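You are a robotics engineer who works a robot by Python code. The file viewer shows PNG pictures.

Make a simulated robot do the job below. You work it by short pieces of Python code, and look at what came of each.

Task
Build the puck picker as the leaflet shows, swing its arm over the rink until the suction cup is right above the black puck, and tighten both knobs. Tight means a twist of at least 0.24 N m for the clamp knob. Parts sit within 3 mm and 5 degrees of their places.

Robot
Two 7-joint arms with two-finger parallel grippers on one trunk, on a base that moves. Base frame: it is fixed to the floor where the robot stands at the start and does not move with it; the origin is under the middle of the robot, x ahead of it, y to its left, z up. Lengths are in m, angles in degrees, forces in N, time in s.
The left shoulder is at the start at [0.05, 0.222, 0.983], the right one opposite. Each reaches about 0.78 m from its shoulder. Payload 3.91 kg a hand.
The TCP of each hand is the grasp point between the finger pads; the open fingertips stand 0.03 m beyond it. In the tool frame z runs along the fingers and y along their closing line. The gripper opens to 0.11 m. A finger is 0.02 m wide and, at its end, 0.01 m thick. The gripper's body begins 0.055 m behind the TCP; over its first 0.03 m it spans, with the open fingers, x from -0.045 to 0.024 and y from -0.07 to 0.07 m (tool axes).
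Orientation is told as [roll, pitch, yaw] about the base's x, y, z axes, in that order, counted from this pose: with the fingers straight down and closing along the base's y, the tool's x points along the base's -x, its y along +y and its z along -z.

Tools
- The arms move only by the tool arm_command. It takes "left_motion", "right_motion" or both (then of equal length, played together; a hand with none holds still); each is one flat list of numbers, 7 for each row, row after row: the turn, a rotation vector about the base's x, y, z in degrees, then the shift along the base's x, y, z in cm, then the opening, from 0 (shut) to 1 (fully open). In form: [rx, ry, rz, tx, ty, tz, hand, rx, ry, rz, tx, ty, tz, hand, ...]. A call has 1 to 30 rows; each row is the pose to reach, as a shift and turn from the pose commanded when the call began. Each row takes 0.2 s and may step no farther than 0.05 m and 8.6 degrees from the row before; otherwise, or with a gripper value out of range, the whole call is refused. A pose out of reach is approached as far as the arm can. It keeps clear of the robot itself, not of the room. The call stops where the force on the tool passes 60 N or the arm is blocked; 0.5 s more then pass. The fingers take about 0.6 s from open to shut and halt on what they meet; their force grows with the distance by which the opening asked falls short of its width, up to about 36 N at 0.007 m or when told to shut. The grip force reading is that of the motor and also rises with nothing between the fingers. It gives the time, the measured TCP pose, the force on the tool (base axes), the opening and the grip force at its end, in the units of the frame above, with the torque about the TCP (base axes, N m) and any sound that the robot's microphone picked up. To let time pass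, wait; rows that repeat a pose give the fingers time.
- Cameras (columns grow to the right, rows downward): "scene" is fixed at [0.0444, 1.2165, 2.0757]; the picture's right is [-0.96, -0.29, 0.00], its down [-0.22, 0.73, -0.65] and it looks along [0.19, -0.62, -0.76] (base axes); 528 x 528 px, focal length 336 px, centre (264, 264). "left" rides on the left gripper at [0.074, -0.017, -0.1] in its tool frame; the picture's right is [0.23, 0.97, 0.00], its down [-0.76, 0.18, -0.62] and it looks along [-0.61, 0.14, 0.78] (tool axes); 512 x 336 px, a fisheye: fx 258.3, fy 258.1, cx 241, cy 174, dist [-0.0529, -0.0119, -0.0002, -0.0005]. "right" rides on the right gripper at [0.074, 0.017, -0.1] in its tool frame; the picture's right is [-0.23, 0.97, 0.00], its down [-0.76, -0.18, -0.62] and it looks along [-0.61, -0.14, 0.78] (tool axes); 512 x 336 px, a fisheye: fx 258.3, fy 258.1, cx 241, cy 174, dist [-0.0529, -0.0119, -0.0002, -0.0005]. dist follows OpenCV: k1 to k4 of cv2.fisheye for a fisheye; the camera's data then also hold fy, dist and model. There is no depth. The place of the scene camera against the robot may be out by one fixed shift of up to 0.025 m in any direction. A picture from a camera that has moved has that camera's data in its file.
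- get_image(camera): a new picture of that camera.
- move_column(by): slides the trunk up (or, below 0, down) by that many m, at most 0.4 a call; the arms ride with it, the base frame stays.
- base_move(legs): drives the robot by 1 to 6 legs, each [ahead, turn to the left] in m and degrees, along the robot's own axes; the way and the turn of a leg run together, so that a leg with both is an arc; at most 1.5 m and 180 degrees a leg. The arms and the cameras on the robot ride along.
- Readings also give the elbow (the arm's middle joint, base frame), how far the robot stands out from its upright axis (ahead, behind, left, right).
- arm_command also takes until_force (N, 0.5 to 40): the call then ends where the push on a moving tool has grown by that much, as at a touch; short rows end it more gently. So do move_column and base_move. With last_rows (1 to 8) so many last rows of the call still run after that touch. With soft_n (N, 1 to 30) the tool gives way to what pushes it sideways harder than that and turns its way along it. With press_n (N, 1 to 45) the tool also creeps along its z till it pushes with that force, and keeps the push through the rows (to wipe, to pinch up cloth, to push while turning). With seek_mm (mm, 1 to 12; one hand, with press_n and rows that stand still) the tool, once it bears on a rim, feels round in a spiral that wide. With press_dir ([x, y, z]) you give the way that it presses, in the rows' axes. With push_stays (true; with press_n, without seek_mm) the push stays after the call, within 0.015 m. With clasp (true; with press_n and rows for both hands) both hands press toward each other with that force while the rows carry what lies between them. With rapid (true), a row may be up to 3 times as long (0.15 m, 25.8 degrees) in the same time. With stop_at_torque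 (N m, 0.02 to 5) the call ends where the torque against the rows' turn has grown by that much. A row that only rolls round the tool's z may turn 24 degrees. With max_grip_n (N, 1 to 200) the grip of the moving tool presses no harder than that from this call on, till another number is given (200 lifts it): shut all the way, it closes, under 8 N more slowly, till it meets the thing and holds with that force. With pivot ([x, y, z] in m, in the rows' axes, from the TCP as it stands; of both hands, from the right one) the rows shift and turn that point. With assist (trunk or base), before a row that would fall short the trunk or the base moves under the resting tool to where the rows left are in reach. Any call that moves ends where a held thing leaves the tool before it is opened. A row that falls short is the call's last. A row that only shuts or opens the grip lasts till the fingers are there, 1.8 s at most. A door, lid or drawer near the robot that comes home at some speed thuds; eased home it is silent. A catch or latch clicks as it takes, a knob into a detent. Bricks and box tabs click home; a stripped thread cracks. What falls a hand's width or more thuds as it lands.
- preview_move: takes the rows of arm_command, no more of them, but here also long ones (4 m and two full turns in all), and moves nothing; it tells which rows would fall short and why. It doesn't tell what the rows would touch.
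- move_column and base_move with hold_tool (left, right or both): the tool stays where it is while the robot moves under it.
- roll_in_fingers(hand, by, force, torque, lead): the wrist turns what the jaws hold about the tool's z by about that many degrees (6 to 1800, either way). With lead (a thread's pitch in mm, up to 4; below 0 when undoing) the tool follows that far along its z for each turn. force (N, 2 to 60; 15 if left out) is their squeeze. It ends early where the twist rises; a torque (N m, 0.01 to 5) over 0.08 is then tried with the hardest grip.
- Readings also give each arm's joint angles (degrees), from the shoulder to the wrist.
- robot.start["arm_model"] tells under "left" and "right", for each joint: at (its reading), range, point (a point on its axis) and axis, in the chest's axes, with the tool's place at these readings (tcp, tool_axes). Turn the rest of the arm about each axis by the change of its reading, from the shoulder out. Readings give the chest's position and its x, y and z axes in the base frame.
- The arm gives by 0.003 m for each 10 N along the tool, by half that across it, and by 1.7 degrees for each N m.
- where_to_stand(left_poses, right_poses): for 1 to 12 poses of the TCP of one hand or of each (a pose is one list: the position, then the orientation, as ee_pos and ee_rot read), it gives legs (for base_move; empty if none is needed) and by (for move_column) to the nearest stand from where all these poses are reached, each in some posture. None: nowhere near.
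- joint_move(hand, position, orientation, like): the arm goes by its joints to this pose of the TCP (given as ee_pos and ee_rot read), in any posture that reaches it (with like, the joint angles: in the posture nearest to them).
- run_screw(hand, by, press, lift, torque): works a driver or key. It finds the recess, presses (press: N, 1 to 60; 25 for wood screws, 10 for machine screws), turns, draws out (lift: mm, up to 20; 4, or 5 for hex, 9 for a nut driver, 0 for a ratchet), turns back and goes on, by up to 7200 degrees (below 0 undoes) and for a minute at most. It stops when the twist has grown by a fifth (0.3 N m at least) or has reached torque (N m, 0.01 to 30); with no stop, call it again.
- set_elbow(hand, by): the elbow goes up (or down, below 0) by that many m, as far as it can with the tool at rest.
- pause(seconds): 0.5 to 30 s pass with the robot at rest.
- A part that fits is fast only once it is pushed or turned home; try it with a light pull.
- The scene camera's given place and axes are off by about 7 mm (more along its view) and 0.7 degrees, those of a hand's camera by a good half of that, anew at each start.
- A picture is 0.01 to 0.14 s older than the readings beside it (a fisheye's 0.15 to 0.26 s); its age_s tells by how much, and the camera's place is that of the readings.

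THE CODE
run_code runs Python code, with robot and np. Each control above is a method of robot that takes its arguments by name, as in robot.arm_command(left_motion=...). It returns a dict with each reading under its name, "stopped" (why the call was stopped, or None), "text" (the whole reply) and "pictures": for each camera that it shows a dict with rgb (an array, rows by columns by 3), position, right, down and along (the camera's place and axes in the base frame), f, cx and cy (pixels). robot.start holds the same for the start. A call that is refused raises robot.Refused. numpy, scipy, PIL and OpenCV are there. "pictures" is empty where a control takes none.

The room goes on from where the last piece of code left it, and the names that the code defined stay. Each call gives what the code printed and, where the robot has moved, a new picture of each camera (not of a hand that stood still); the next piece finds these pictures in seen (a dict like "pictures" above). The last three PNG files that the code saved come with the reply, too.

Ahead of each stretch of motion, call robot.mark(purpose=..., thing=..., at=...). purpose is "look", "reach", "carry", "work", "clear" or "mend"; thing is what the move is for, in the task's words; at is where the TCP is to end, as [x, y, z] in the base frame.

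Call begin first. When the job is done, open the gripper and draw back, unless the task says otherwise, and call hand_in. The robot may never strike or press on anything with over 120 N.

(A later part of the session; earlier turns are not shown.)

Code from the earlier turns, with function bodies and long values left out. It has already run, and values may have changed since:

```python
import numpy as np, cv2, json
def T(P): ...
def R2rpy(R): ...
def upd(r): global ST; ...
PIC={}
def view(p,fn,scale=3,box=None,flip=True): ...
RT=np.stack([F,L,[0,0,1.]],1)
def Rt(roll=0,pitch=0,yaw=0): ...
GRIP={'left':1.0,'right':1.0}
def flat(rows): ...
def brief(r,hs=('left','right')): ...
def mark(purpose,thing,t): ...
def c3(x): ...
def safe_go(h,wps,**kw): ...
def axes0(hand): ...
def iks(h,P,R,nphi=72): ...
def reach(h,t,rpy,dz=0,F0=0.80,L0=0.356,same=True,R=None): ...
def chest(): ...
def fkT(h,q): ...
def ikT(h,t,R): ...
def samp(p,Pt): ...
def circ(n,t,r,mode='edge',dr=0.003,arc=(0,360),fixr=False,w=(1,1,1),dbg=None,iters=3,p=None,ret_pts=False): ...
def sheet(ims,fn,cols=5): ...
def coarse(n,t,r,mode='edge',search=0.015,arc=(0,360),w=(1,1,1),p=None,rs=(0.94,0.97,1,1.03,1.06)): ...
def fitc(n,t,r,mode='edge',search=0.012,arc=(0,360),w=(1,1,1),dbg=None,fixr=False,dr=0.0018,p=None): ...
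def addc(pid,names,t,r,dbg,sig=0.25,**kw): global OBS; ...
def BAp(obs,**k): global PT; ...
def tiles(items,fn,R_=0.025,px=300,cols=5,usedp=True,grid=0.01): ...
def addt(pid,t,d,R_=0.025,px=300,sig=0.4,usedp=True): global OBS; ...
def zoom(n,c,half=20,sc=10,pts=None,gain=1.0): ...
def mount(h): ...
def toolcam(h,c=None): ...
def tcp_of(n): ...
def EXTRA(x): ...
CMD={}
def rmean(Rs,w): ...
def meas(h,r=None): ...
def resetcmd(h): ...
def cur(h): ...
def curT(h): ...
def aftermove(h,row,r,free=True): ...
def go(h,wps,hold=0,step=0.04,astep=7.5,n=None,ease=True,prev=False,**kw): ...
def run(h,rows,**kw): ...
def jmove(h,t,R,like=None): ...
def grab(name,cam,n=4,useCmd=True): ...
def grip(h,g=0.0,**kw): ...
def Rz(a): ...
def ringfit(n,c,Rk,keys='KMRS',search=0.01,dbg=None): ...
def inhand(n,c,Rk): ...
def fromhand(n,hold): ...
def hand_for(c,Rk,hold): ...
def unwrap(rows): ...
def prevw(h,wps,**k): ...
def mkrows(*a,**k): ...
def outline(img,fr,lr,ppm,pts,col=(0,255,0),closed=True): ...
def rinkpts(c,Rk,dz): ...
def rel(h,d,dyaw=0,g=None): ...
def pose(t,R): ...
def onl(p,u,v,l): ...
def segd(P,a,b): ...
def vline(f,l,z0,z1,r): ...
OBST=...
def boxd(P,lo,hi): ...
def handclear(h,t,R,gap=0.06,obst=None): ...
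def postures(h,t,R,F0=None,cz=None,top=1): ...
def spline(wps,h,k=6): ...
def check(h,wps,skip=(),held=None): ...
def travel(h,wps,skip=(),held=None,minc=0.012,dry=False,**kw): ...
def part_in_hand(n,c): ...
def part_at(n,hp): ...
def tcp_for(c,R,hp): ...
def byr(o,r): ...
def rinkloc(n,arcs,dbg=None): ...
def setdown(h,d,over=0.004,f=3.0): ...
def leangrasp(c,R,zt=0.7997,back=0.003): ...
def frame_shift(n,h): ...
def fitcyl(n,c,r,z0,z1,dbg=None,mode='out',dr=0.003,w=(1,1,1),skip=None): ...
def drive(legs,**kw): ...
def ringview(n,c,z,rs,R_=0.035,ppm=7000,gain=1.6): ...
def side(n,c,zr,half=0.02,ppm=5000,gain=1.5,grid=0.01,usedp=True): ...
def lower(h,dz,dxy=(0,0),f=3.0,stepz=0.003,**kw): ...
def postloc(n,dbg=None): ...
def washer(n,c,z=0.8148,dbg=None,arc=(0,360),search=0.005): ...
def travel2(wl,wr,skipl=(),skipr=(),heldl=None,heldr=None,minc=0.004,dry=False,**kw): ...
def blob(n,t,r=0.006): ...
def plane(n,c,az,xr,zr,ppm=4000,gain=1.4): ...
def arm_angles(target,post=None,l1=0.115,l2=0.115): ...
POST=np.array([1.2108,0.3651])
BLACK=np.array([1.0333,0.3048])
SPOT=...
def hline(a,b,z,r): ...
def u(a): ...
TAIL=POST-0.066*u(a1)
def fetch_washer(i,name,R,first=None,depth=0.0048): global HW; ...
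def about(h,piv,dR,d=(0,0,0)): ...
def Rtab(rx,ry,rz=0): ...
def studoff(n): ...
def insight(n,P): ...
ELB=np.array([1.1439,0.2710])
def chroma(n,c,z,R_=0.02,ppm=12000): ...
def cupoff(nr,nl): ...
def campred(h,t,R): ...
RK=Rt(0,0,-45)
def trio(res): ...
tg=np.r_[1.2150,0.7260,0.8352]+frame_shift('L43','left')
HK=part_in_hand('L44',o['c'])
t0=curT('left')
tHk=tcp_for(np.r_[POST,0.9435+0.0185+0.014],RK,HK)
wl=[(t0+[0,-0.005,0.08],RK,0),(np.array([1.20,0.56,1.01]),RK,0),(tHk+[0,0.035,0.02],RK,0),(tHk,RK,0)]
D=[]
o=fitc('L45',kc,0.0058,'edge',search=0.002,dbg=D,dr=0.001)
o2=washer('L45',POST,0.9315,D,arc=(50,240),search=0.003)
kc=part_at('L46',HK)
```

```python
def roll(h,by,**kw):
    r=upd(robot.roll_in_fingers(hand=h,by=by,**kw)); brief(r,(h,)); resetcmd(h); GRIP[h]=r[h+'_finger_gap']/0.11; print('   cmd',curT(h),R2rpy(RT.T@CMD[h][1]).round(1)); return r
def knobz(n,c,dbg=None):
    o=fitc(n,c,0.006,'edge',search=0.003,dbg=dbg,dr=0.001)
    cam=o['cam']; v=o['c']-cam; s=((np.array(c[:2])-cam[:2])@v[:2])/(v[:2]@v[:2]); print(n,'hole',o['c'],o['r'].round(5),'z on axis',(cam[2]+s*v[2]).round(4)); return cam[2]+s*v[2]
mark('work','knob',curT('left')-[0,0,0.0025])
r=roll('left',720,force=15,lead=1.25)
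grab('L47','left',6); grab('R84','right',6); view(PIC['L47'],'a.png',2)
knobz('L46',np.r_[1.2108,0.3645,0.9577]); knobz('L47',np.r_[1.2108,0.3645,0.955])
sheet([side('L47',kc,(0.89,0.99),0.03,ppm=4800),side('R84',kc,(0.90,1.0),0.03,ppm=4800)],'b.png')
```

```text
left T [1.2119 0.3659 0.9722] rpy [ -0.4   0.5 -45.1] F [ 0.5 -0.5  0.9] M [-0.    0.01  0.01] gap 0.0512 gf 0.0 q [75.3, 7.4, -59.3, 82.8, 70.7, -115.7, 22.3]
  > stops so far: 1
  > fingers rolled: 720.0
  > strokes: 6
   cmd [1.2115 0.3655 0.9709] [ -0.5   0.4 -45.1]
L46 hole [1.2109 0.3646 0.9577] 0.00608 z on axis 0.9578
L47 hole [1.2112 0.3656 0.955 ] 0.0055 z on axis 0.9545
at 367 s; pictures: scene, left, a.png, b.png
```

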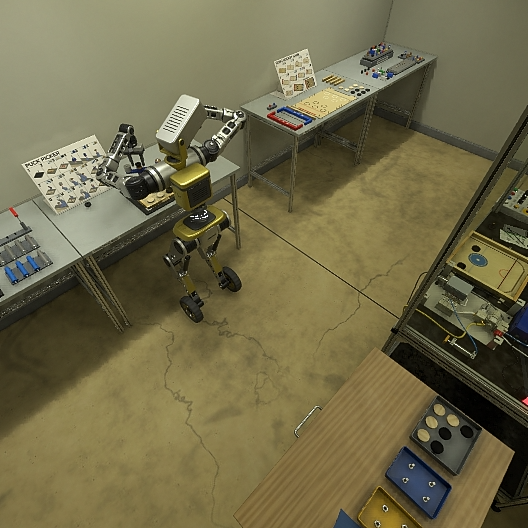

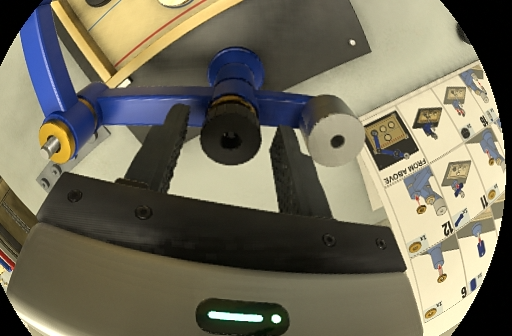

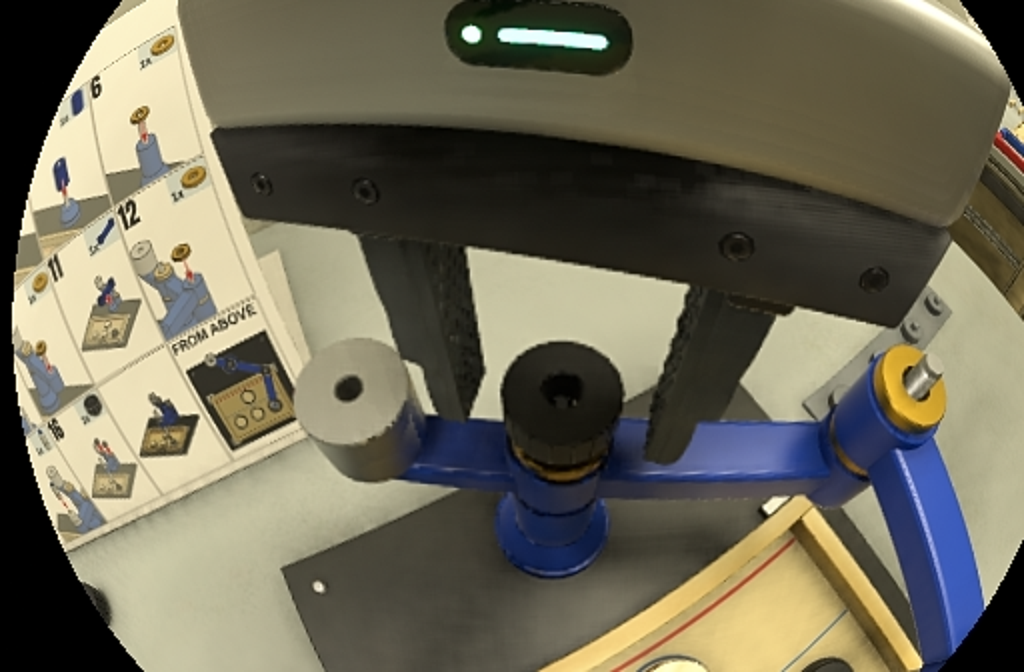

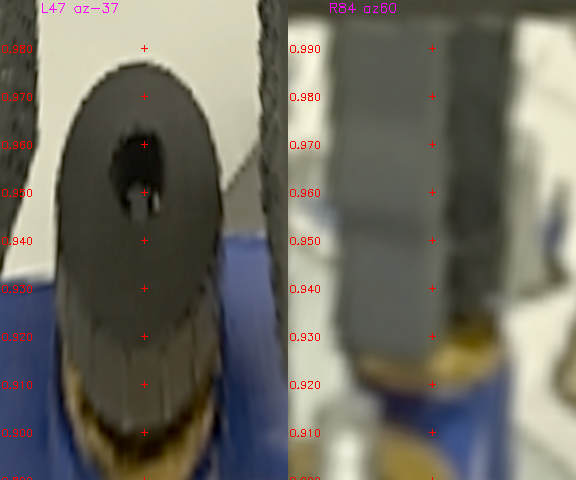

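```python
print(T(ST['left_elbow']), r['text'])
for n in('L45','L46','L47'):
    kk=part_at(n,HK)
    D=[]
    oc_=fitc(n,np.r_[TAIL,0.943],0.0195,'edge',search=0.005); oe=washer(n,ELB,0.963)
    o=fitc(n,np.r_[kk[:2],kk[2]],0.0167,'out',search=0.002,arc=(-90,20),fixr=True)
    print(n,'tcp',PIC[n]['tcp'],'cwt',oc_['c'],oc_['r'].round(5),'knob far edge fit',o['c'])
print(postures('left',curT('left'),RK))
```

```text
[1.0917 0.6033 1.0411] time_s: 367.3
left_ee_pos: [1.2459, -0.2242, 0.9722]
left_ee_rot: [-0.4, 0.5, -72.1]
left_force: [0.2, -0.7, 0.9]
left_mean force: [0.04, -0.02, -0.34]
left_moment: [0.0, 0.01, 0.01]
left_finger_gap: 0.0512
left_finger_force: 0.0
left_joint angles: [75.3, 7.4, -59.3, 82.8, 70.7, -115.7, 22.3]
left_elbow: [1.2466, 0.0419, 1.0411]
right_ee_pos: [1.0285, -0.3837, 1.0499]
right_ee_rot: [0.0, -22.0, 35.1]
right_force: [-0.2, 0.2, 0.4]
right_mean force: [0.02, -0.08, -0.15]
right_moment: [-0.01, -0.01, 0.01]
right_finger_gap: 0.0456
right_finger_force: 0.1
right_joint angles: [116.3, 76.7, -92.1, 128.3, 113.0, -82.7, -8.3]
right_elbow: [0.711, -0.5321, 1.1481]
trunk travel left (down, up): [-0.351, 0.131]
robot x, y, heading: [0.8323, -0.0215, -26.9]
stands out: [0.517, 0.293, 0.312, 0.57]
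chest position: [0.831, -0.0229, 1.1086]
chest axes: [[0.8885, -0.4589, 0.0], [0.4589, 0.8885, 0.0], [0.0, 0.0, 1.0]]
stops so far: 1
fingers rolled: 720.0
strokes: 6
  washer [1.1431 0.2703 0.963 ] 0.0156
L45 tcp [1.2115 0.3634 0.9919] cwt [1.2502 0.4176 0.943 ] 0.01997 knob far edge fit [1.2107 0.3644 0.9756]
  washer [1.1432 0.2701 0.963 ] 0.01561
L46 tcp [1.2116 0.3636 0.9741] cwt [1.2511 0.4186 0.943 ] 0.02003 knob far edge fit [1.2107 0.3646 0.9577]
  washer [1.1442 0.2715 0.963 ] 0.01562
L47 tcp [1.2115 0.3655 0.9709] cwt [1.2516 0.4191 0.943 ] 0.01995 knob far edge fit [1.2114 0.3653 0.9545]
{'margin': 35, 'n': 20, 'q': [111, 12, -108, 83, 112, -79, 21], 'elbow': [1.08, 0.62, 1.21], 'fore': {'quill': 0.443, 'post': 0.172, 'stack': 0.222, 'uarm': 0.2, 'epin': 0.177, 'cwt': 0.185, 'farm': 0.184, 'quill2': 0.191}}
at 367 s; pictures: none, as the robot has not moved
```

```python
r=upd(robot.set_elbow(hand='left',by=0.19)); brief(r,('left',)); resetcmd('left'); print(T(r['left_elbow']),curT('left'),R2rpy(RT.T@CMD['left'][1]))
r=roll('left',840,force=15,lead=1.5); print(T(r['left_elbow']))
grab('L48','left',6); view(PIC['L48'],'a.png',2)
def knobstate(n,kk=None):
    kk=part_at(n,HK) if kk is None else kk
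    oe=washer(n,ELB,0.963); o=fitc(n,kk,0.0167,'out',search=0.002,arc=(-90,20),fixr=True); oh_=fitc(n,o['c'],0.006,'edge',search=0.002,dr=0.001)
    print(n,'tcp',PIC[n]['tcp'],'knob',o['c'],oh_['c'])
knobstate('L48')
sheet([side(n,part_at(n,HK),(0.88,0.98),0.03,ppm=4800,gain=2) for n in('L46','L47','L48')],'b.png')
```

```text
left T [1.2094 0.3638 0.9713] rpy [ -0.4   0.5 -45.2] F [ 0.1 -0.6 -0.1] M [-0.01 -0.03  0.05] gap 0.0512 gf 0.0 q [117.0, 8.4, -117.7, 82.7, 121.5, -73.1, 17.8]
  > stops so far: 1
[1.0724 0.6051 1.238 ] [1.2097 0.3639 0.9704] [ -0.4123   0.4664 -45.2074]
STOPPED: it turns too hard, or the strokes slip, at about 0.35 N m
left T [1.2107 0.3633 0.9696] rpy [0.4 0.6 3.2] F [0.1 0.3 0.2] M [-0.02 -0.01  0.  ] gap 0.0513 gf 0.0 q [75.1, 7.4, -59.7, 82.8, 70.4, -115.5, 70.7]
  > stops so far: 1
  > fingers rolled: 791.0
  > strokes: 9
  > stopped: it turns too hard, or the strokes slip, at about 0.35 N m
   cmd [1.2103 0.3639 0.9685] [0.4 0.6 3.3]
[1.0925 0.5987 1.0463]
  washer [1.1413 0.271  0.963 ] 0.01713
L48 tcp [1.2103 0.3639 0.9685] knob [1.2101 0.3639 0.9522] [1.2102 0.3641 0.9522]
at 440 s; pictures: scene, left, a.png, b.png
```

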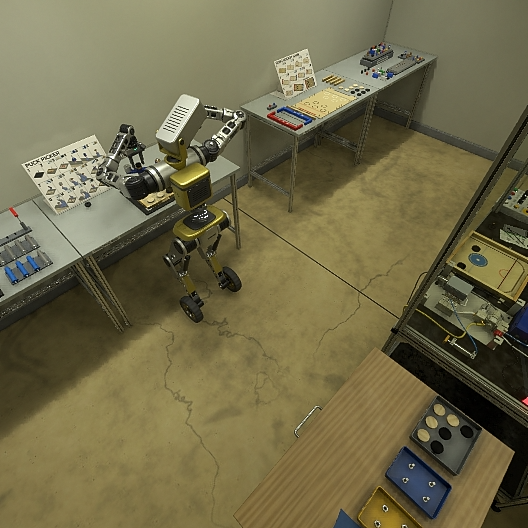

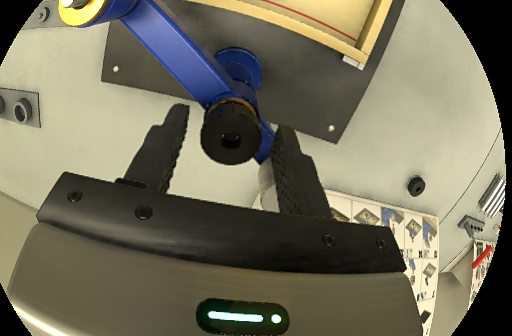

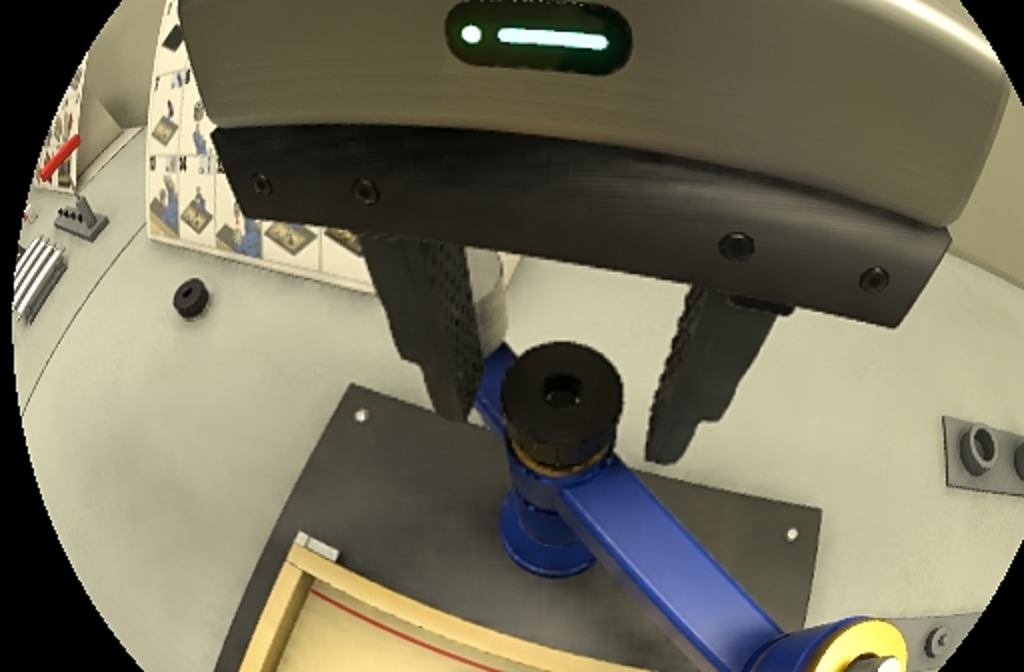

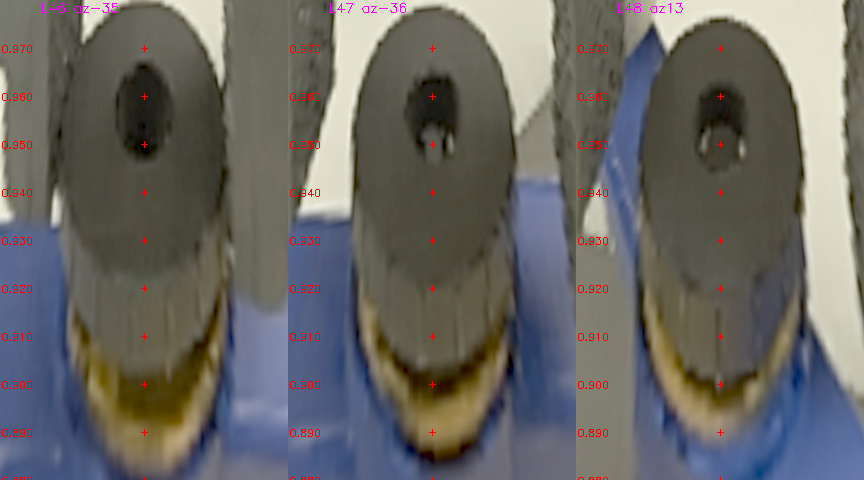

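```python
print(r['text'])
grab('R85','right',10); view(PIC['R85'],'a.png',2)
sheet([side(n,(1.033,0.3075),(0.79,1.03),0.04,ppm=3500,gain=1.8) for n in('R81','R84','R85')],'b.png')
```

```text
time_s: 439.6
left_ee_pos: [1.2437, -0.226, 0.9696]
left_ee_rot: [0.4, 0.6, -23.8]
left_force: [0.2, 0.2, 0.2]
left_mean force: [0.01, -0.1, 0.12]
left_moment: [-0.02, 0.0, 0.0]
left_finger_gap: 0.0513
left_finger_force: 0.0
left_joint angles: [75.1, 7.4, -59.7, 82.8, 70.4, -115.5, 70.7]
left_elbow: [1.2452, 0.0375, 1.0463]
right_ee_pos: [1.0285, -0.3837, 1.0499]
right_ee_rot: [0.0, -22.0, 35.1]
right_force: [-0.6, -1.1, -0.5]
right_mean force: [-0.04, -0.08, 0.0]
right_moment: [-0.04, 0.02, 0.0]
right_finger_gap: 0.0456
right_finger_force: 0.1
right_joint angles: [115.7, 76.8, -91.6, 128.4, 112.8, -82.7, -8.3]
right_elbow: [0.711, -0.5321, 1.1481]
trunk travel left (down, up): [-0.352, 0.13]
robot x, y, heading: [0.8323, -0.0215, -26.9]
stands out: [0.506, 0.293, 0.312, 0.57]
chest position: [0.8316, -0.0223, 1.11]
chest axes: [[0.8885, -0.4589, 0.0], [0.4589, 0.8885, 0.0], [0.0, 0.0, 1.0]]
stops so far: 1
fingers rolled: 791.0
strokes: 9
stopped: it turns too hard, or the strokes slip, at about 0.35 N m
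at 440 s; pictures: a.png, b.png
```

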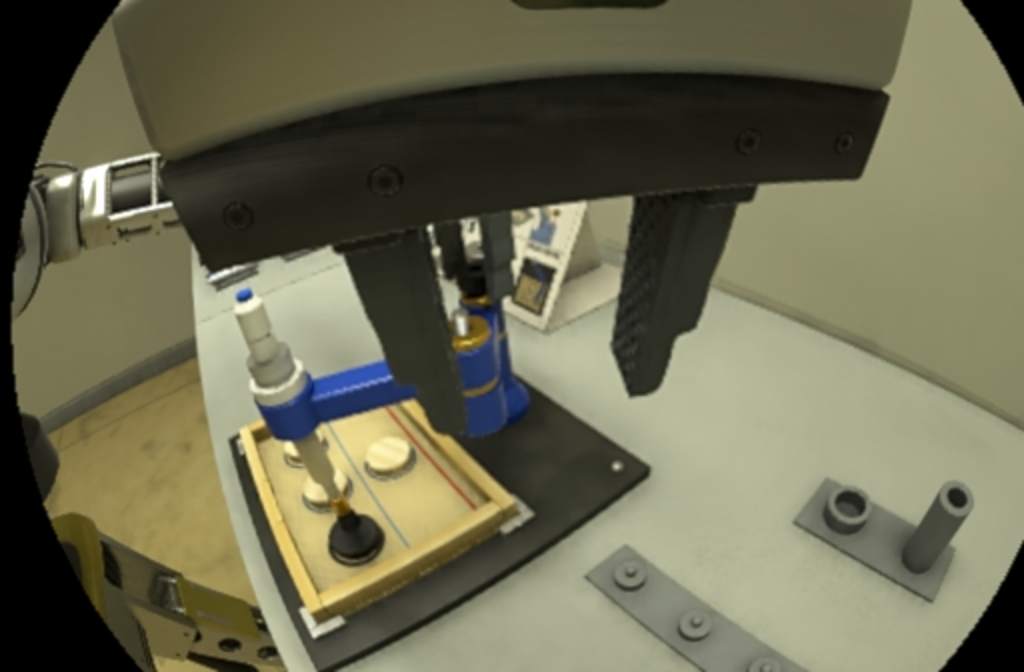

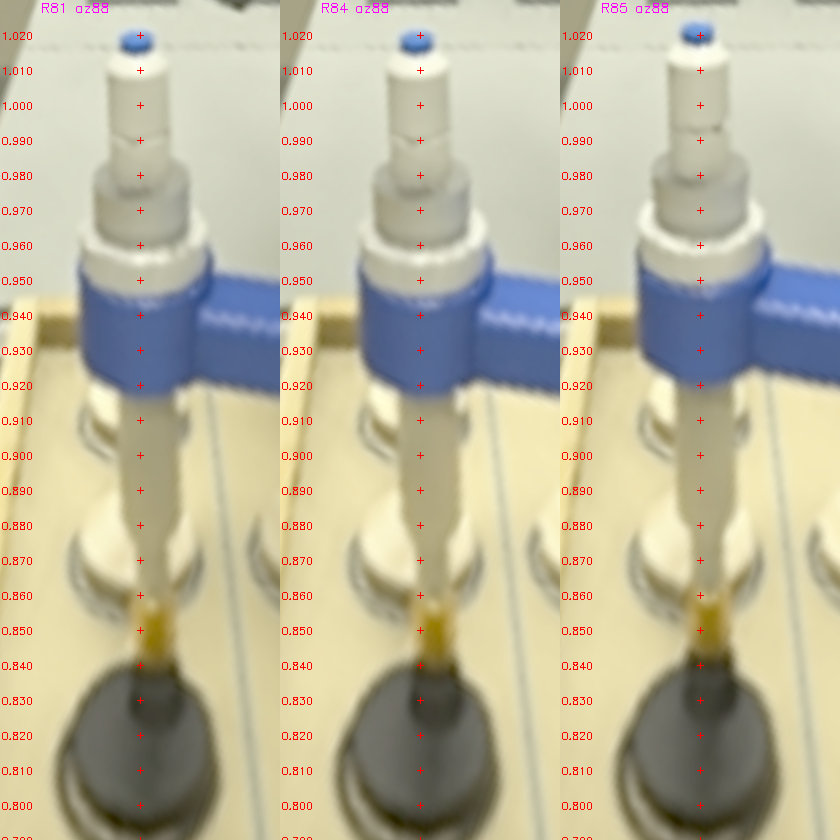

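```python
mark('mend','knob',curT('left'))
r=upd(robot.set_elbow(hand='left',by=0.16)); brief(r,('left',)); resetcmd('left')
grip('left',0,max_grip_n=200)
t0=curT('left'); Rc_=CMD['left'][1]
w=[(t0+[0,0,0.0003],Rz(80)@Rc_,0)]
r=safe_go('left',w,n=8,hold=1)
grab('R86','right',8)
sheet([side(n,(1.033,0.3075),(0.79,1.03),0.04,ppm=3500,gain=1.8) for n in('R84','R85','R86')],'b.png')
```

```text
left T [1.2108 0.3632 0.9698] rpy [0.4 0.6 3.2] F [-0.3 -0.1 -0.1] M [0. 0. 0.] gap 0.0513 gf 0.2 q [110.2, 11.2, -108.4, 82.8, 112.2, -79.6, 69.9]
  > stops so far: 1
left T [1.2108 0.3632 0.9698] rpy [0.4 0.6 3.2] F [-0.5  0.3 -0.3] M [ 0.02  0.   -0.04] gap 0.0313 gf 35.7 q [110.1, 11.2, -108.2, 82.8, 112.1, -79.7, 69.9]
  > left joints allow a turn about the tool's z of: [240.0, -120.0]
  > stops so far: 1
   cmd [1.2104 0.3638 0.9688] [0.35 0.56 3.24]
left T [1.2108 0.3634 0.9701] rpy [ 0.3  0.5 83.3] F [-0.8  0.2  0.2] M [-0.01 -0.   -0.1 ] gap 0.0313 gf 35.8 q [116.3, 9.2, -117.2, 83.5, 120.3, -72.5, 146.9]
  > left joints allow a turn about the tool's z of: [320.0, -40.0]
  > stops so far: 1
   cmd [1.2107 0.364  0.969 ] [ 0.32  0.55 83.26]
at 444 s; pictures: scene, left, b.png
```

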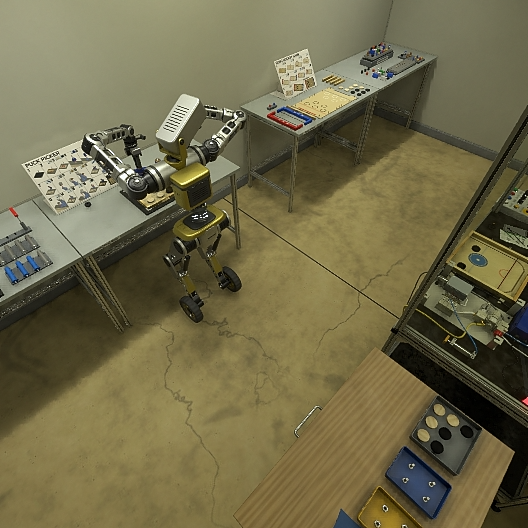

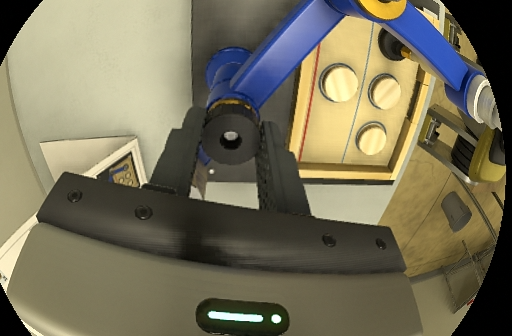

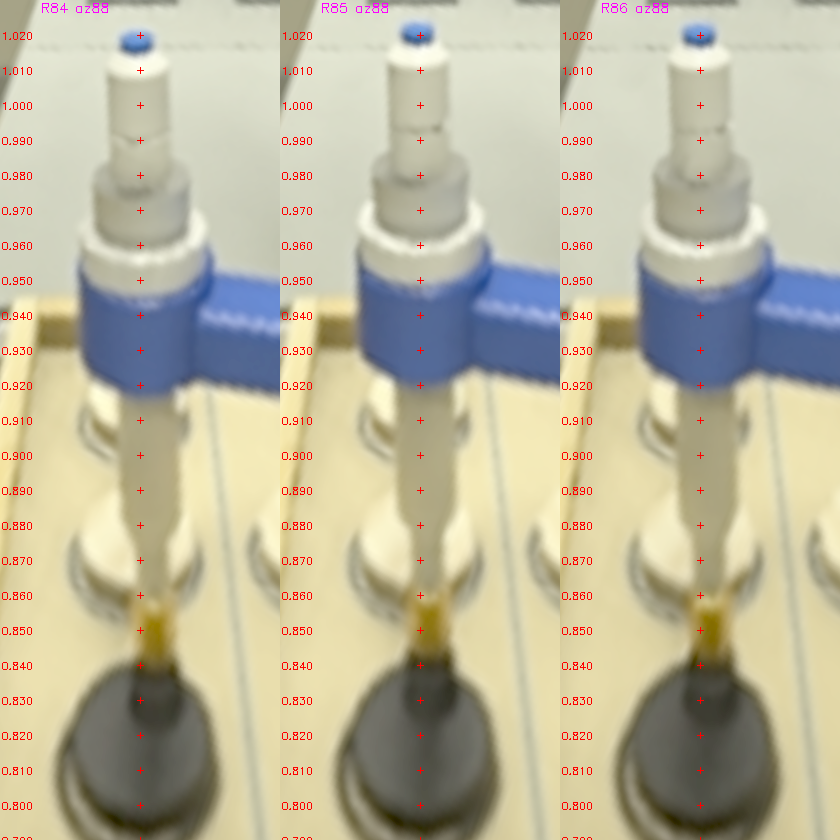

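```python
grab('L49','left',10)
sheet([side('L49',(1.0345,0.3065),(0.79,0.90),0.035,ppm=6000,gain=2.2),ringview('L49',BLACK,0.8245,[0.019],R_=0.035,ppm=7000,gain=2.4)],'b.png')
t0=curT('left')
mark('clear','knob',t0+[0,0,0.04])
grip('left',0.42)
go('left',[(t0+[0,0,0.035],None,0.44)],n=2)
OBST['post']=vline(POST[0],POST[1],0.86,0.945,0.017)
K2=np.array([1.2803,0.7037]); tK=np.r_[K2,0.8352]
mark('reach','knob',tK)
wl=[(np.array([1.21,0.50,1.01]),Rt(0,0,30),0.44),(np.array([1.255,0.68,0.95]),Rt(0,0,-25),0.44),(tK+[0,0,0.07],Rt(0,0,-30),0.44),(tK+[0,0,0.028],Rt(0,0,-30),0.44)]
travel('left',wl,hold=2,minc=0.008)
grab('L50','left',4); view(PIC['L50'],'a.png',2)
D=[]; ok_=fitc('L50',np.r_[K2,0.8175],0.0058,'out',search=0.004,dbg=D,dr=0.001); print(ok_['c'],ok_['r'])
sheet(D,'c.png')
```

```text
left T [1.2107 0.3634 0.97  ] rpy [ 0.3  0.5 83.4] F [-0.1 -0.2  0.9] M [ 0.   -0.03 -0.01] gap 0.0463 gf 0.0 q [116.3, 9.1, -117.2, 83.5, 120.3, -72.5, 147.0]
  > left joints allow a turn about the tool's z of: [320.0, -40.0]
  > stops so far: 1
   cmd [1.2109 0.364  0.9689] [ 0.3   0.54 83.29]
left T [1.2101 0.3644 1.005 ] rpy [ 0.2  0.5 83.4] F [ 0.1 -0.   0.9] M [-0.    0.01  0.01] gap 0.0487 gf 0.1 q [119.1, 9.6, -114.6, 82.1, 122.3, -77.0, 146.1]
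  > left joints allow a turn about the tool's z of: [320.0, -50.0]
  > stops so far: 1
   cmd [1.2107 0.3642 1.0041] [ 0.29  0.54 83.32]
clearance {'post': ('fing', 0.019, [1.21, 0.38, 1.0]), 'cwt': ('fing', 0.032, [1.21, 0.42, 1.01])}
left T [1.2797 0.7035 0.8633] rpy [ -0.1  -0.1 -29.7] F [-0.3 -0.   0.1] M [-0.    0.03 -0.01] gap 0.0487 gf 0.0 q [100.0, 47.7, -117.9, 72.5, 103.1, -72.8, -8.4]
  > left joints allow a turn about the tool's z of: [160.0, -180.0]
  > stops so far: 1
   cmd [1.2802 0.7038 0.8631] [ -0.01  -0.01 -29.95]
[1.2788 0.7047 0.8175] 0.0058487307034370845
at 450 s; pictures: scene, left, b.png, a.png, c.png
```

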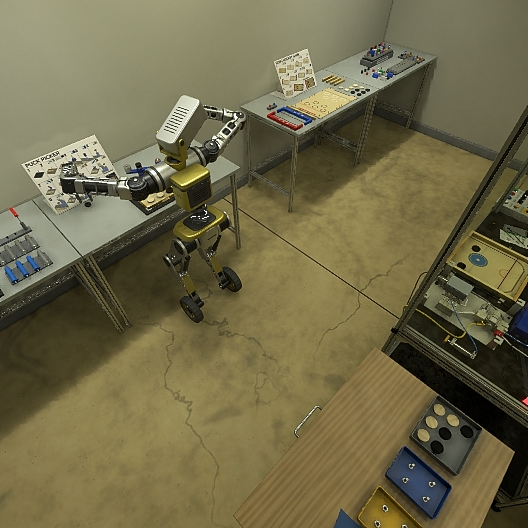

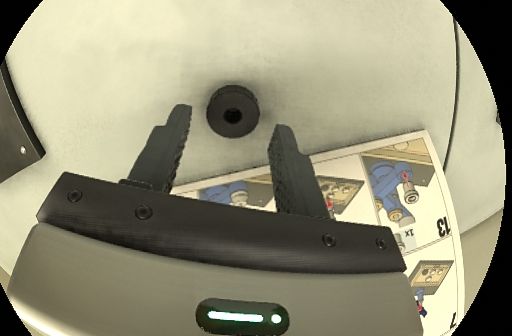

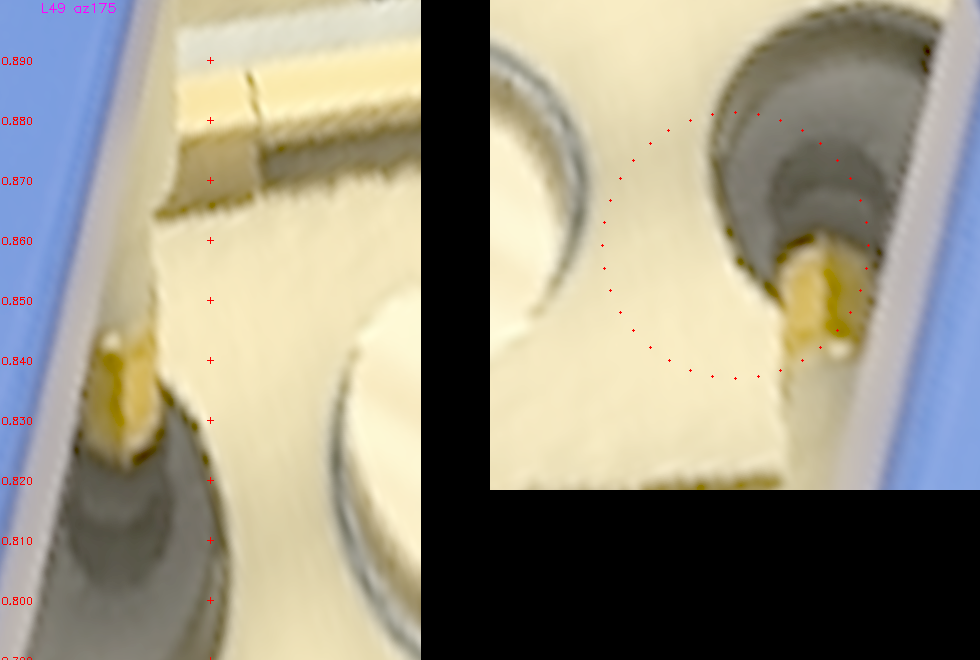

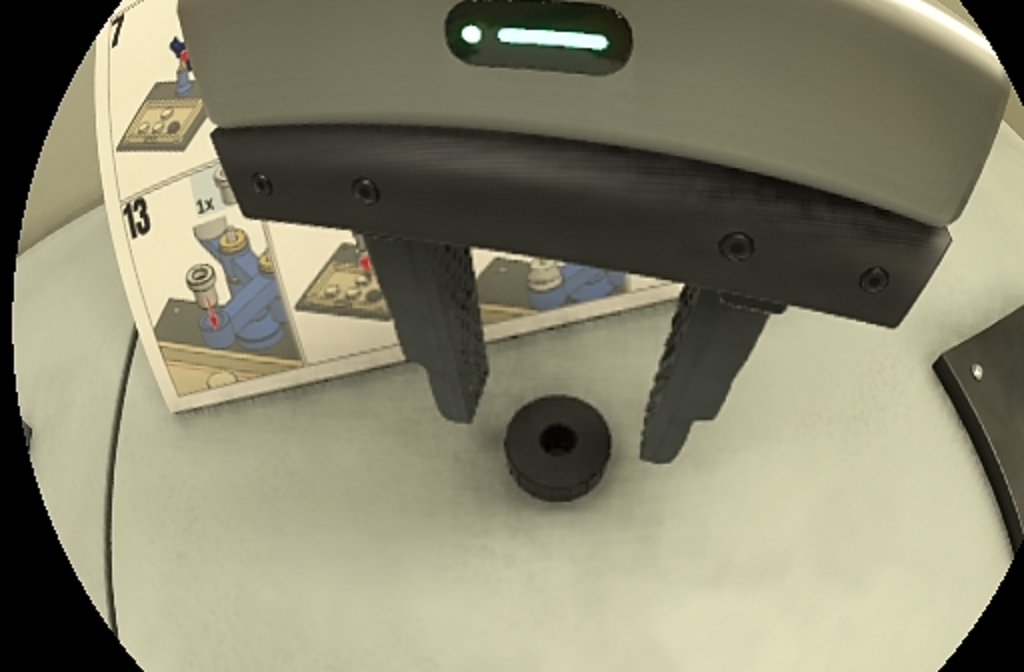

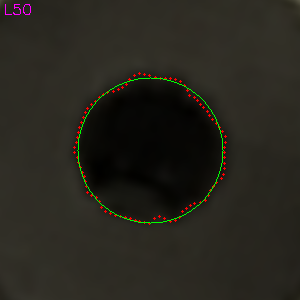

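```python
RK2=Rt(0,0,-30)
tg=np.r_[ok_['c'][:2],0.8352]+frame_shift('L50','left')
go('left',[(tg,RK2,0.42)],n=3)
grip('left',0)
grab('L51','left',6)
o=fitc('L51',np.r_[ok_['c'][:2],0.8178],0.0058,'out',search=0.002,dr=0.001); print(o['c'],o['r'])
HK2=part_in_hand('L51',o['c']); print(HK2)
assert abs(HK2[0])<0.003 and ST['left_finger_gap']>0.03
ELB=np.array([1.1436,0.2708])
t0=curT('left'); RK3=Rt(0,0,-60); tHk=tcp_for(np.r_[ELB,0.976+0.0185+0.016],RK3,HK2); print(tHk)
mark('carry','knob',tHk-[0,0,0.021])
wl=[(t0+[-0.005,-0.005,0.08],RK2,0),(np.array([1.20,0.54,1.03]),Rt(0,0,-42),0),(tHk+[0.005,0.04,0.018],RK3,0),(tHk,RK3,0)]
travel('left',wl,held=(0.017,0.036),minc=0.004,hold=2)
grab('L52','left',6); grab('R87','right',6); view(PIC['L52'],'a.png',2)
kc=part_at('L52',HK2); print(kc)
o=fitc('L52',kc,0.006,'edge',search=0.002,dr=0.001); print(o['c'],o['r'])
sheet([ringview('L52',kc,0.963,[0.0158,0.0045],R_=0.03,ppm=8000,gain=1.6),side('L52',kc,(0.92,1.02),0.03,ppm=6000),side('R87',kc,(0.93,1.03),0.03,ppm=6000)],'b.png')
```

```text
left T [1.2794 0.7051 0.836 ] rpy [  0.    0.  -30.3] F [ 0.5 -0.4  0.5] M [-0.   -0.04 -0.02] gap 0.0467 gf 0.0 q [96.4, 47.3, -117.6, 71.4, 102.1, -69.8, -9.0]
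  > left joints allow a turn about the tool's z of: [160.0, -180.0]
  > stops so far: 1
   cmd [1.2792 0.7047 0.8355] [ -0.01   0.   -30.06]
left T [1.2794 0.705  0.8357] rpy [  0.    0.  -30.3] F [ 0.7  0.2 -0.3] M [0.03 0.   0.01] gap 0.0315 gf 36.3 q [96.4, 47.2, -117.6, 71.4, 102.0, -69.8, -9.0]
  > left joints allow a turn about the tool's z of: [160.0, -180.0]
  > stops so far: 1
   cmd [1.2792 0.7048 0.8353] [ -0.01   0.   -30.1 ]
[1.2789 0.7053 0.8178] 0.0058573772547271235
[0.0005 0.0001 0.0171]
[1.1437 0.2703 1.0276]
clearance {'post': ('held', 0.048, [1.17, 0.38, 1.04]), 'epin': ('held', 0.016, [1.14, 0.27, 1.03]), 'farm': ('held', 0.026, [1.14, 0.27, 1.03])}
left T [1.1415 0.2707 1.0276] rpy [  0.2  -0.2 -60.1] F [-0.1  0.   0. ] M [-0.   -0.01 -0.01] gap 0.0315 gf 35.8 q [114.9, -1.5, -98.7, 81.0, 115.9, -85.3, 19.7]
  > left joints allow a turn about the tool's z of: [190.0, -180.0]
  > stops so far: 1
   cmd [1.1435 0.2704 1.0276] [  0.03  -0.03 -60.01]
[1.1428 0.2711 1.0105]
[1.1429 0.2711 1.0105] 0.005972398134752515
at 455 s; pictures: scene, left, a.png, b.png
```

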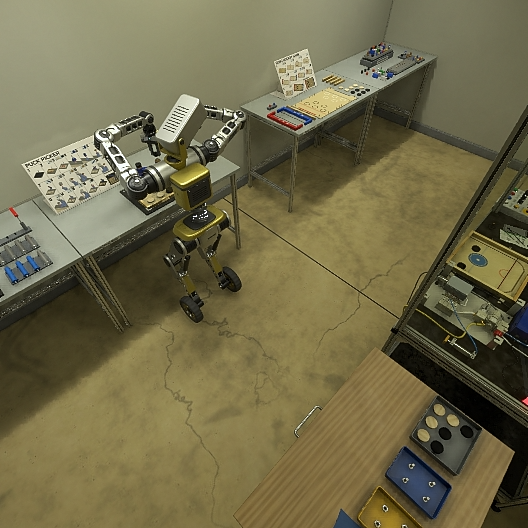

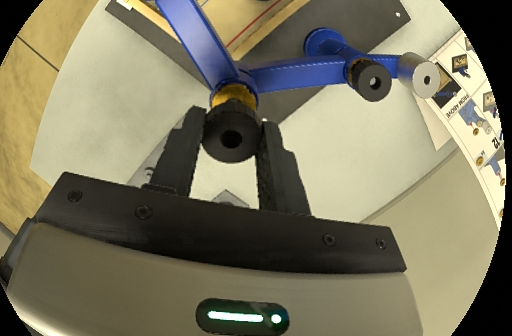

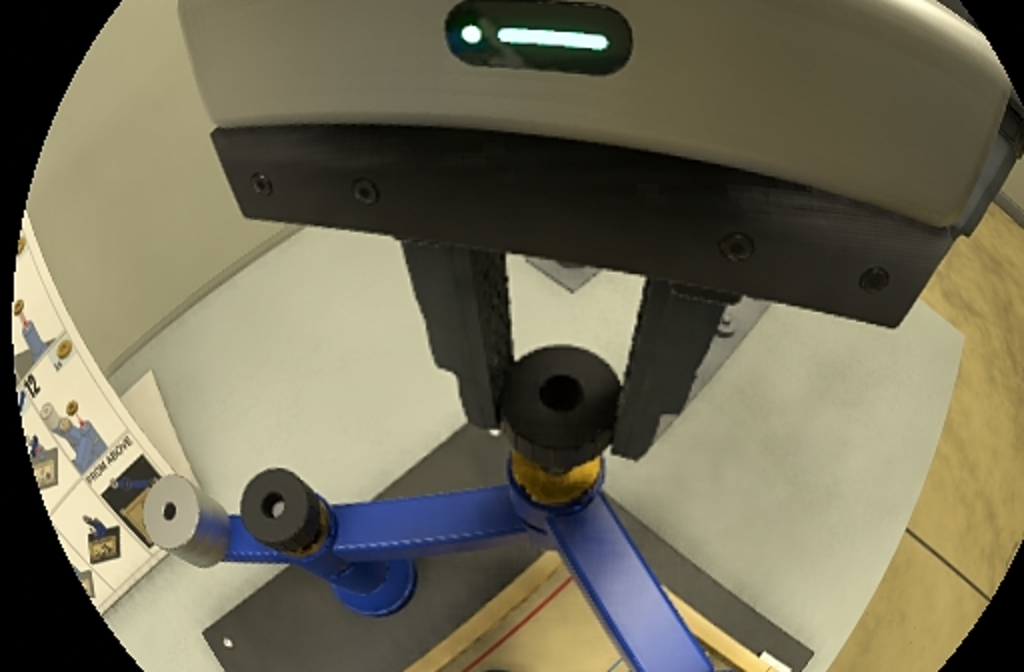

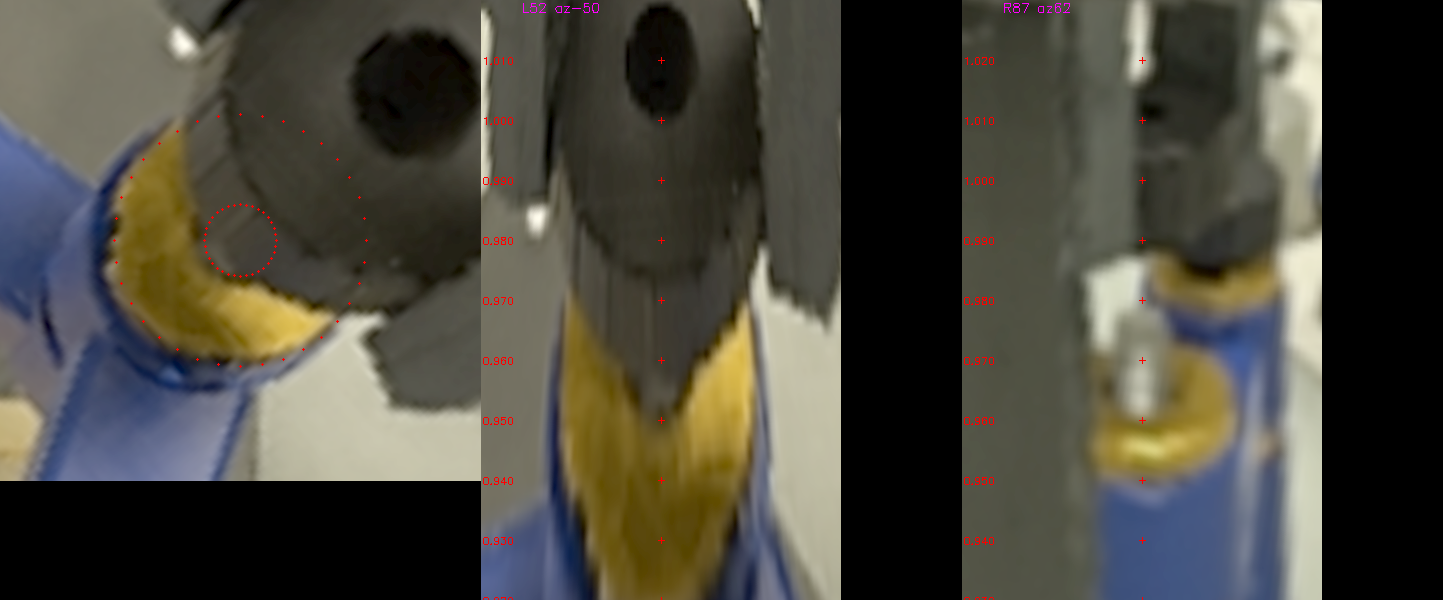

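```python
go('left',[rel('left',(0.0007,-0.0004,-0.011))],n=2)
r=lower('left',0.019,f=4.0,stepz=0.0025)
grab('L53','left',6); grab('R88','right',6)
kc=part_at('L53',HK2); print(kc)
sheet([side('L53',kc,(0.91,1.01),0.03,ppm=6000,gain=2),side('R88',kc,(0.92,1.02),0.03,ppm=6000,gain=2),side('R88',(1.033,0.3075),(0.79,1.03),0.04,ppm=2500,gain=1.8)],'b.png')
```

```text
left T [1.1425 0.27   1.0169] rpy [  0.2  -0.1 -60.1] F [-0.1  0.5 -0.4] M [-0.01 -0.   -0.02] gap 0.0315 gf 35.8 q [114.4, -1.8, -100.3, 81.4, 115.6, -83.6, 19.7]
  > left joints allow a turn about the tool's z of: [190.0, -180.0]
  > stops so far: 1
   cmd [1.1442 0.27   1.0165] [  0.07  -0.04 -60.02]
STOPPED: stopped in row 7 (left hand): the force on the tool changed by as much as was asked; the commanded pose now lies on the row's line, as far along as the tool got
left T [1.1422 0.2707 1.006 ] rpy [  0.2   0.  -60.2] F [-0.5  0.1  1.3] M [ 0.06  0.02 -0.02] gap 0.0315 gf 36.1 q [113.4, -1.8, -100.8, 82.0, 114.7, -82.8, 20.2]
  > left joints allow a turn about the tool's z of: [190.0, -180.0]
  > stops so far: 1
  > stopped in row 7 (left hand): the force on the tool changed by as much as was asked; the commanded pose now lies on the row's line, as far along as the tool got
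   cmd [1.1427 0.2701 1.0053] [  0.21   0.03 -60.17]
[1.1429 0.2706 0.9883]
at 457 s; pictures: scene, left, b.png
```

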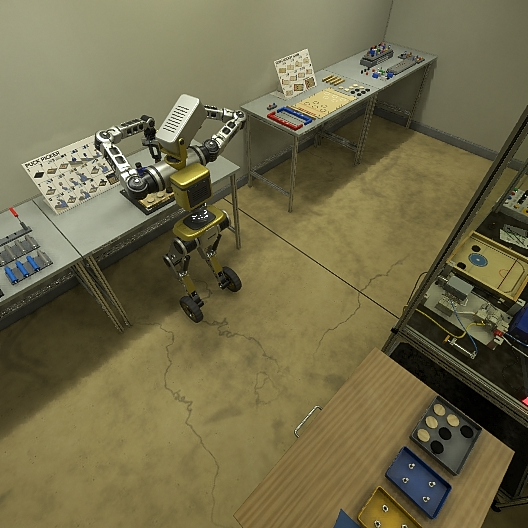

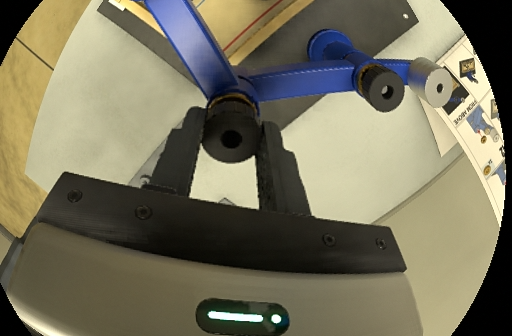

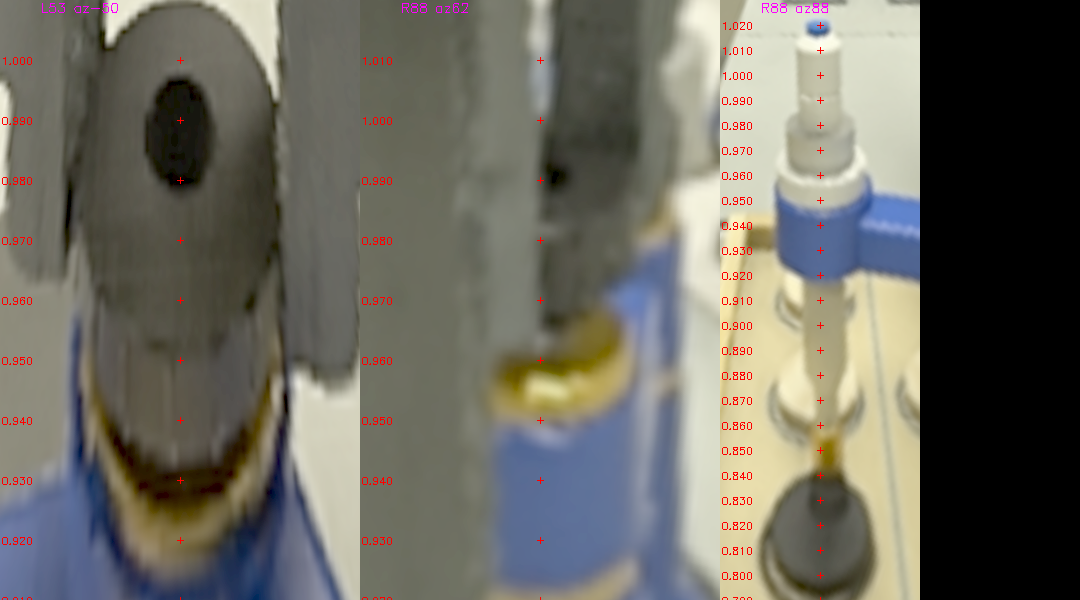

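```python
t0=curT('left'); Rc_=CMD['left'][1]
mark('work','knob',t0-[0,0,0.0035])
safe_go('left',[(t0+[0,0,-0.0008],Rz(-90)@Rc_,0)],n=6,astep=20) if False else None
rows=[list(np.array([0,0,-15.0*(i+1)]))+[0,0,-0.08*(i+1)/6,0] for i in range(6)]
print(robot.preview_move(left_motion=flat(rows))['text'])
r=run('left',rows)
r=roll('left',840,force=15,lead=1.25); print(T(r['left_elbow']))
grab('L54','left',8); grab('R89','right',8); view(PIC['L54'],'a.png',2)
kc=part_at('L54',HK2); print(kc)
sheet([side('L54',kc,(0.91,1.01),0.03,ppm=6000,gain=2),side('R89',kc,(0.92,1.02),0.03,ppm=6000,gain=2),side('R89',(1.033,0.3075),(0.79,1.03),0.04,ppm=2500,gain=1.8)],'b.png')
```

```text
every row is in reach
left T [1.1437 0.2699 1.0066] rpy [  -0.1    0.1 -149.8] F [-0.5  0.5  2.4] M [ 0.04 -0.    0.04] gap 0.0315 gf 36.0 q [106.1, -1.1, -92.3, 81.8, 106.2, -89.9, -67.0]
  > left joints allow a turn about the tool's z of: [100.0, -270.0]
  > stops so far: 1
   cmd [1.1437 0.27   1.0047] [   0.06    0.01 -149.99]
left T [1.145  0.2705 1.0033] rpy [ -0.7  -0.2 -89.7] F [-0.5 -0.3  0.8] M [ 0.02 -0.02  0.  ] gap 0.0491 gf 0.1 q [81.8, -6.0, -64.1, 81.3, 77.6, -114.7, -6.7]
  > stops so far: 1
  > fingers rolled: 840.0
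  > strokes: 6
   cmd [1.145  0.2698 1.0028] [ -0.7  -0.1 -89.8]
[1.0936 0.5246 1.0784]
[1.1449 0.2702 0.9857]
at 515 s; pictures: scene, left, a.png, b.png
```

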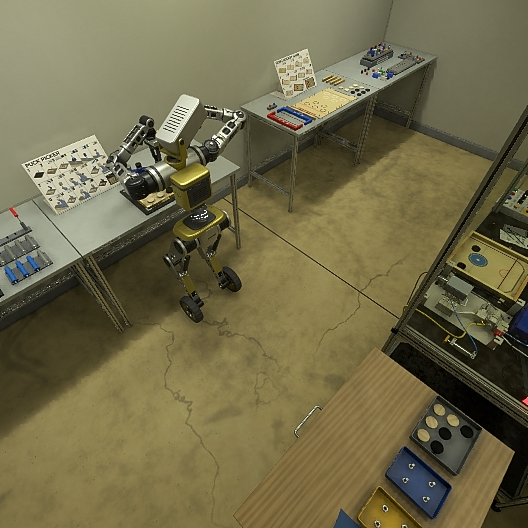

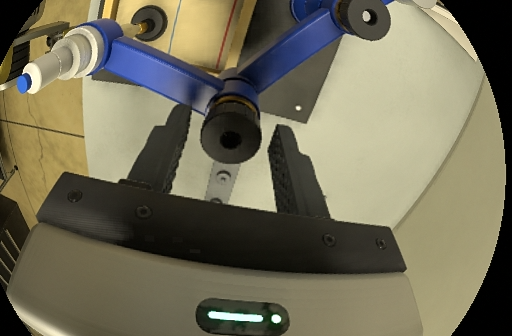

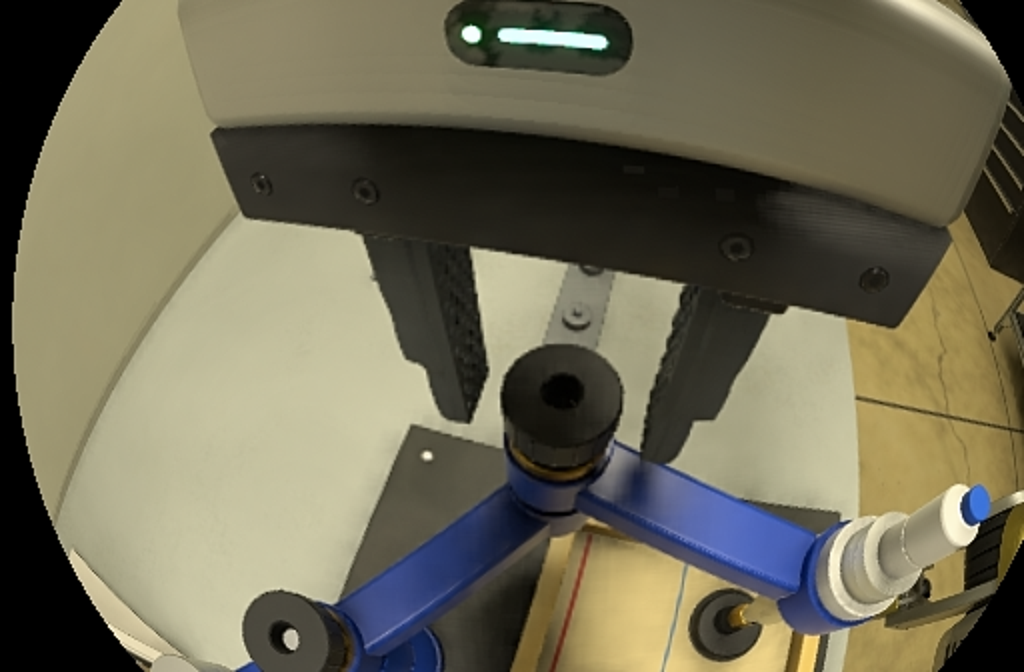

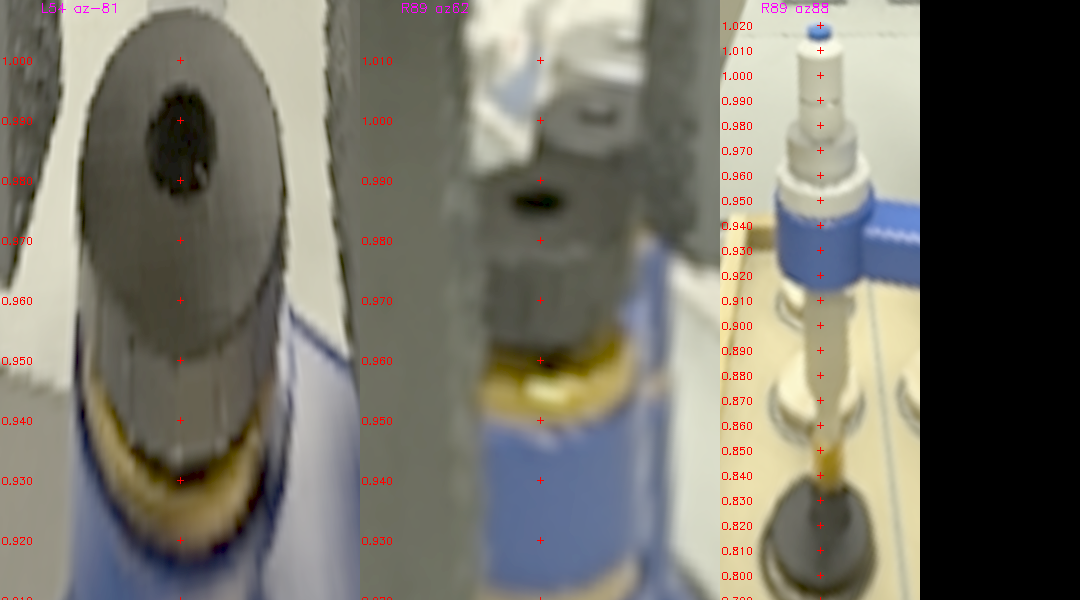

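```python
print(SPOT)
def cupview(ns,fn,c=None):
    c=BLACK if c is None else c
    ims=[]
    for n in ns:
        ims.append(side(n,c,(0.79,0.875),0.032,ppm=6500,gain=2.4))
    for n in ns:
        ims.append(ringview(n,c,0.8245,[0.019],R_=0.032,ppm=6500,gain=2.4))
    sheet(ims,fn,len(ns))
grab('L55','left',16); grab('R90','right',16)
cupview(['L55','R90','R86'],'b.png')
D=[]
for n in('L55',):
    o=fitc(n,np.r_[1.033,0.305,1.0185],0.005,'in',search=0.008,dbg=D,w=(-1,0,1),dr=0.001); print('cap top',o['c'],o['r'])
sheet(D,'c.png')
```

```text
{'K': array([1.032 , 0.3036, 0.8145]), 'M': array([1.0332, 0.3686, 0.8145]), 'R': array([1.0344, 0.4336, 0.8145]), 'S': array([1.0962, 0.3675, 0.8145])}
cap top [1.0305 0.302  1.0185] 0.005159550799504953
at 515 s; pictures: b.png, c.png
```

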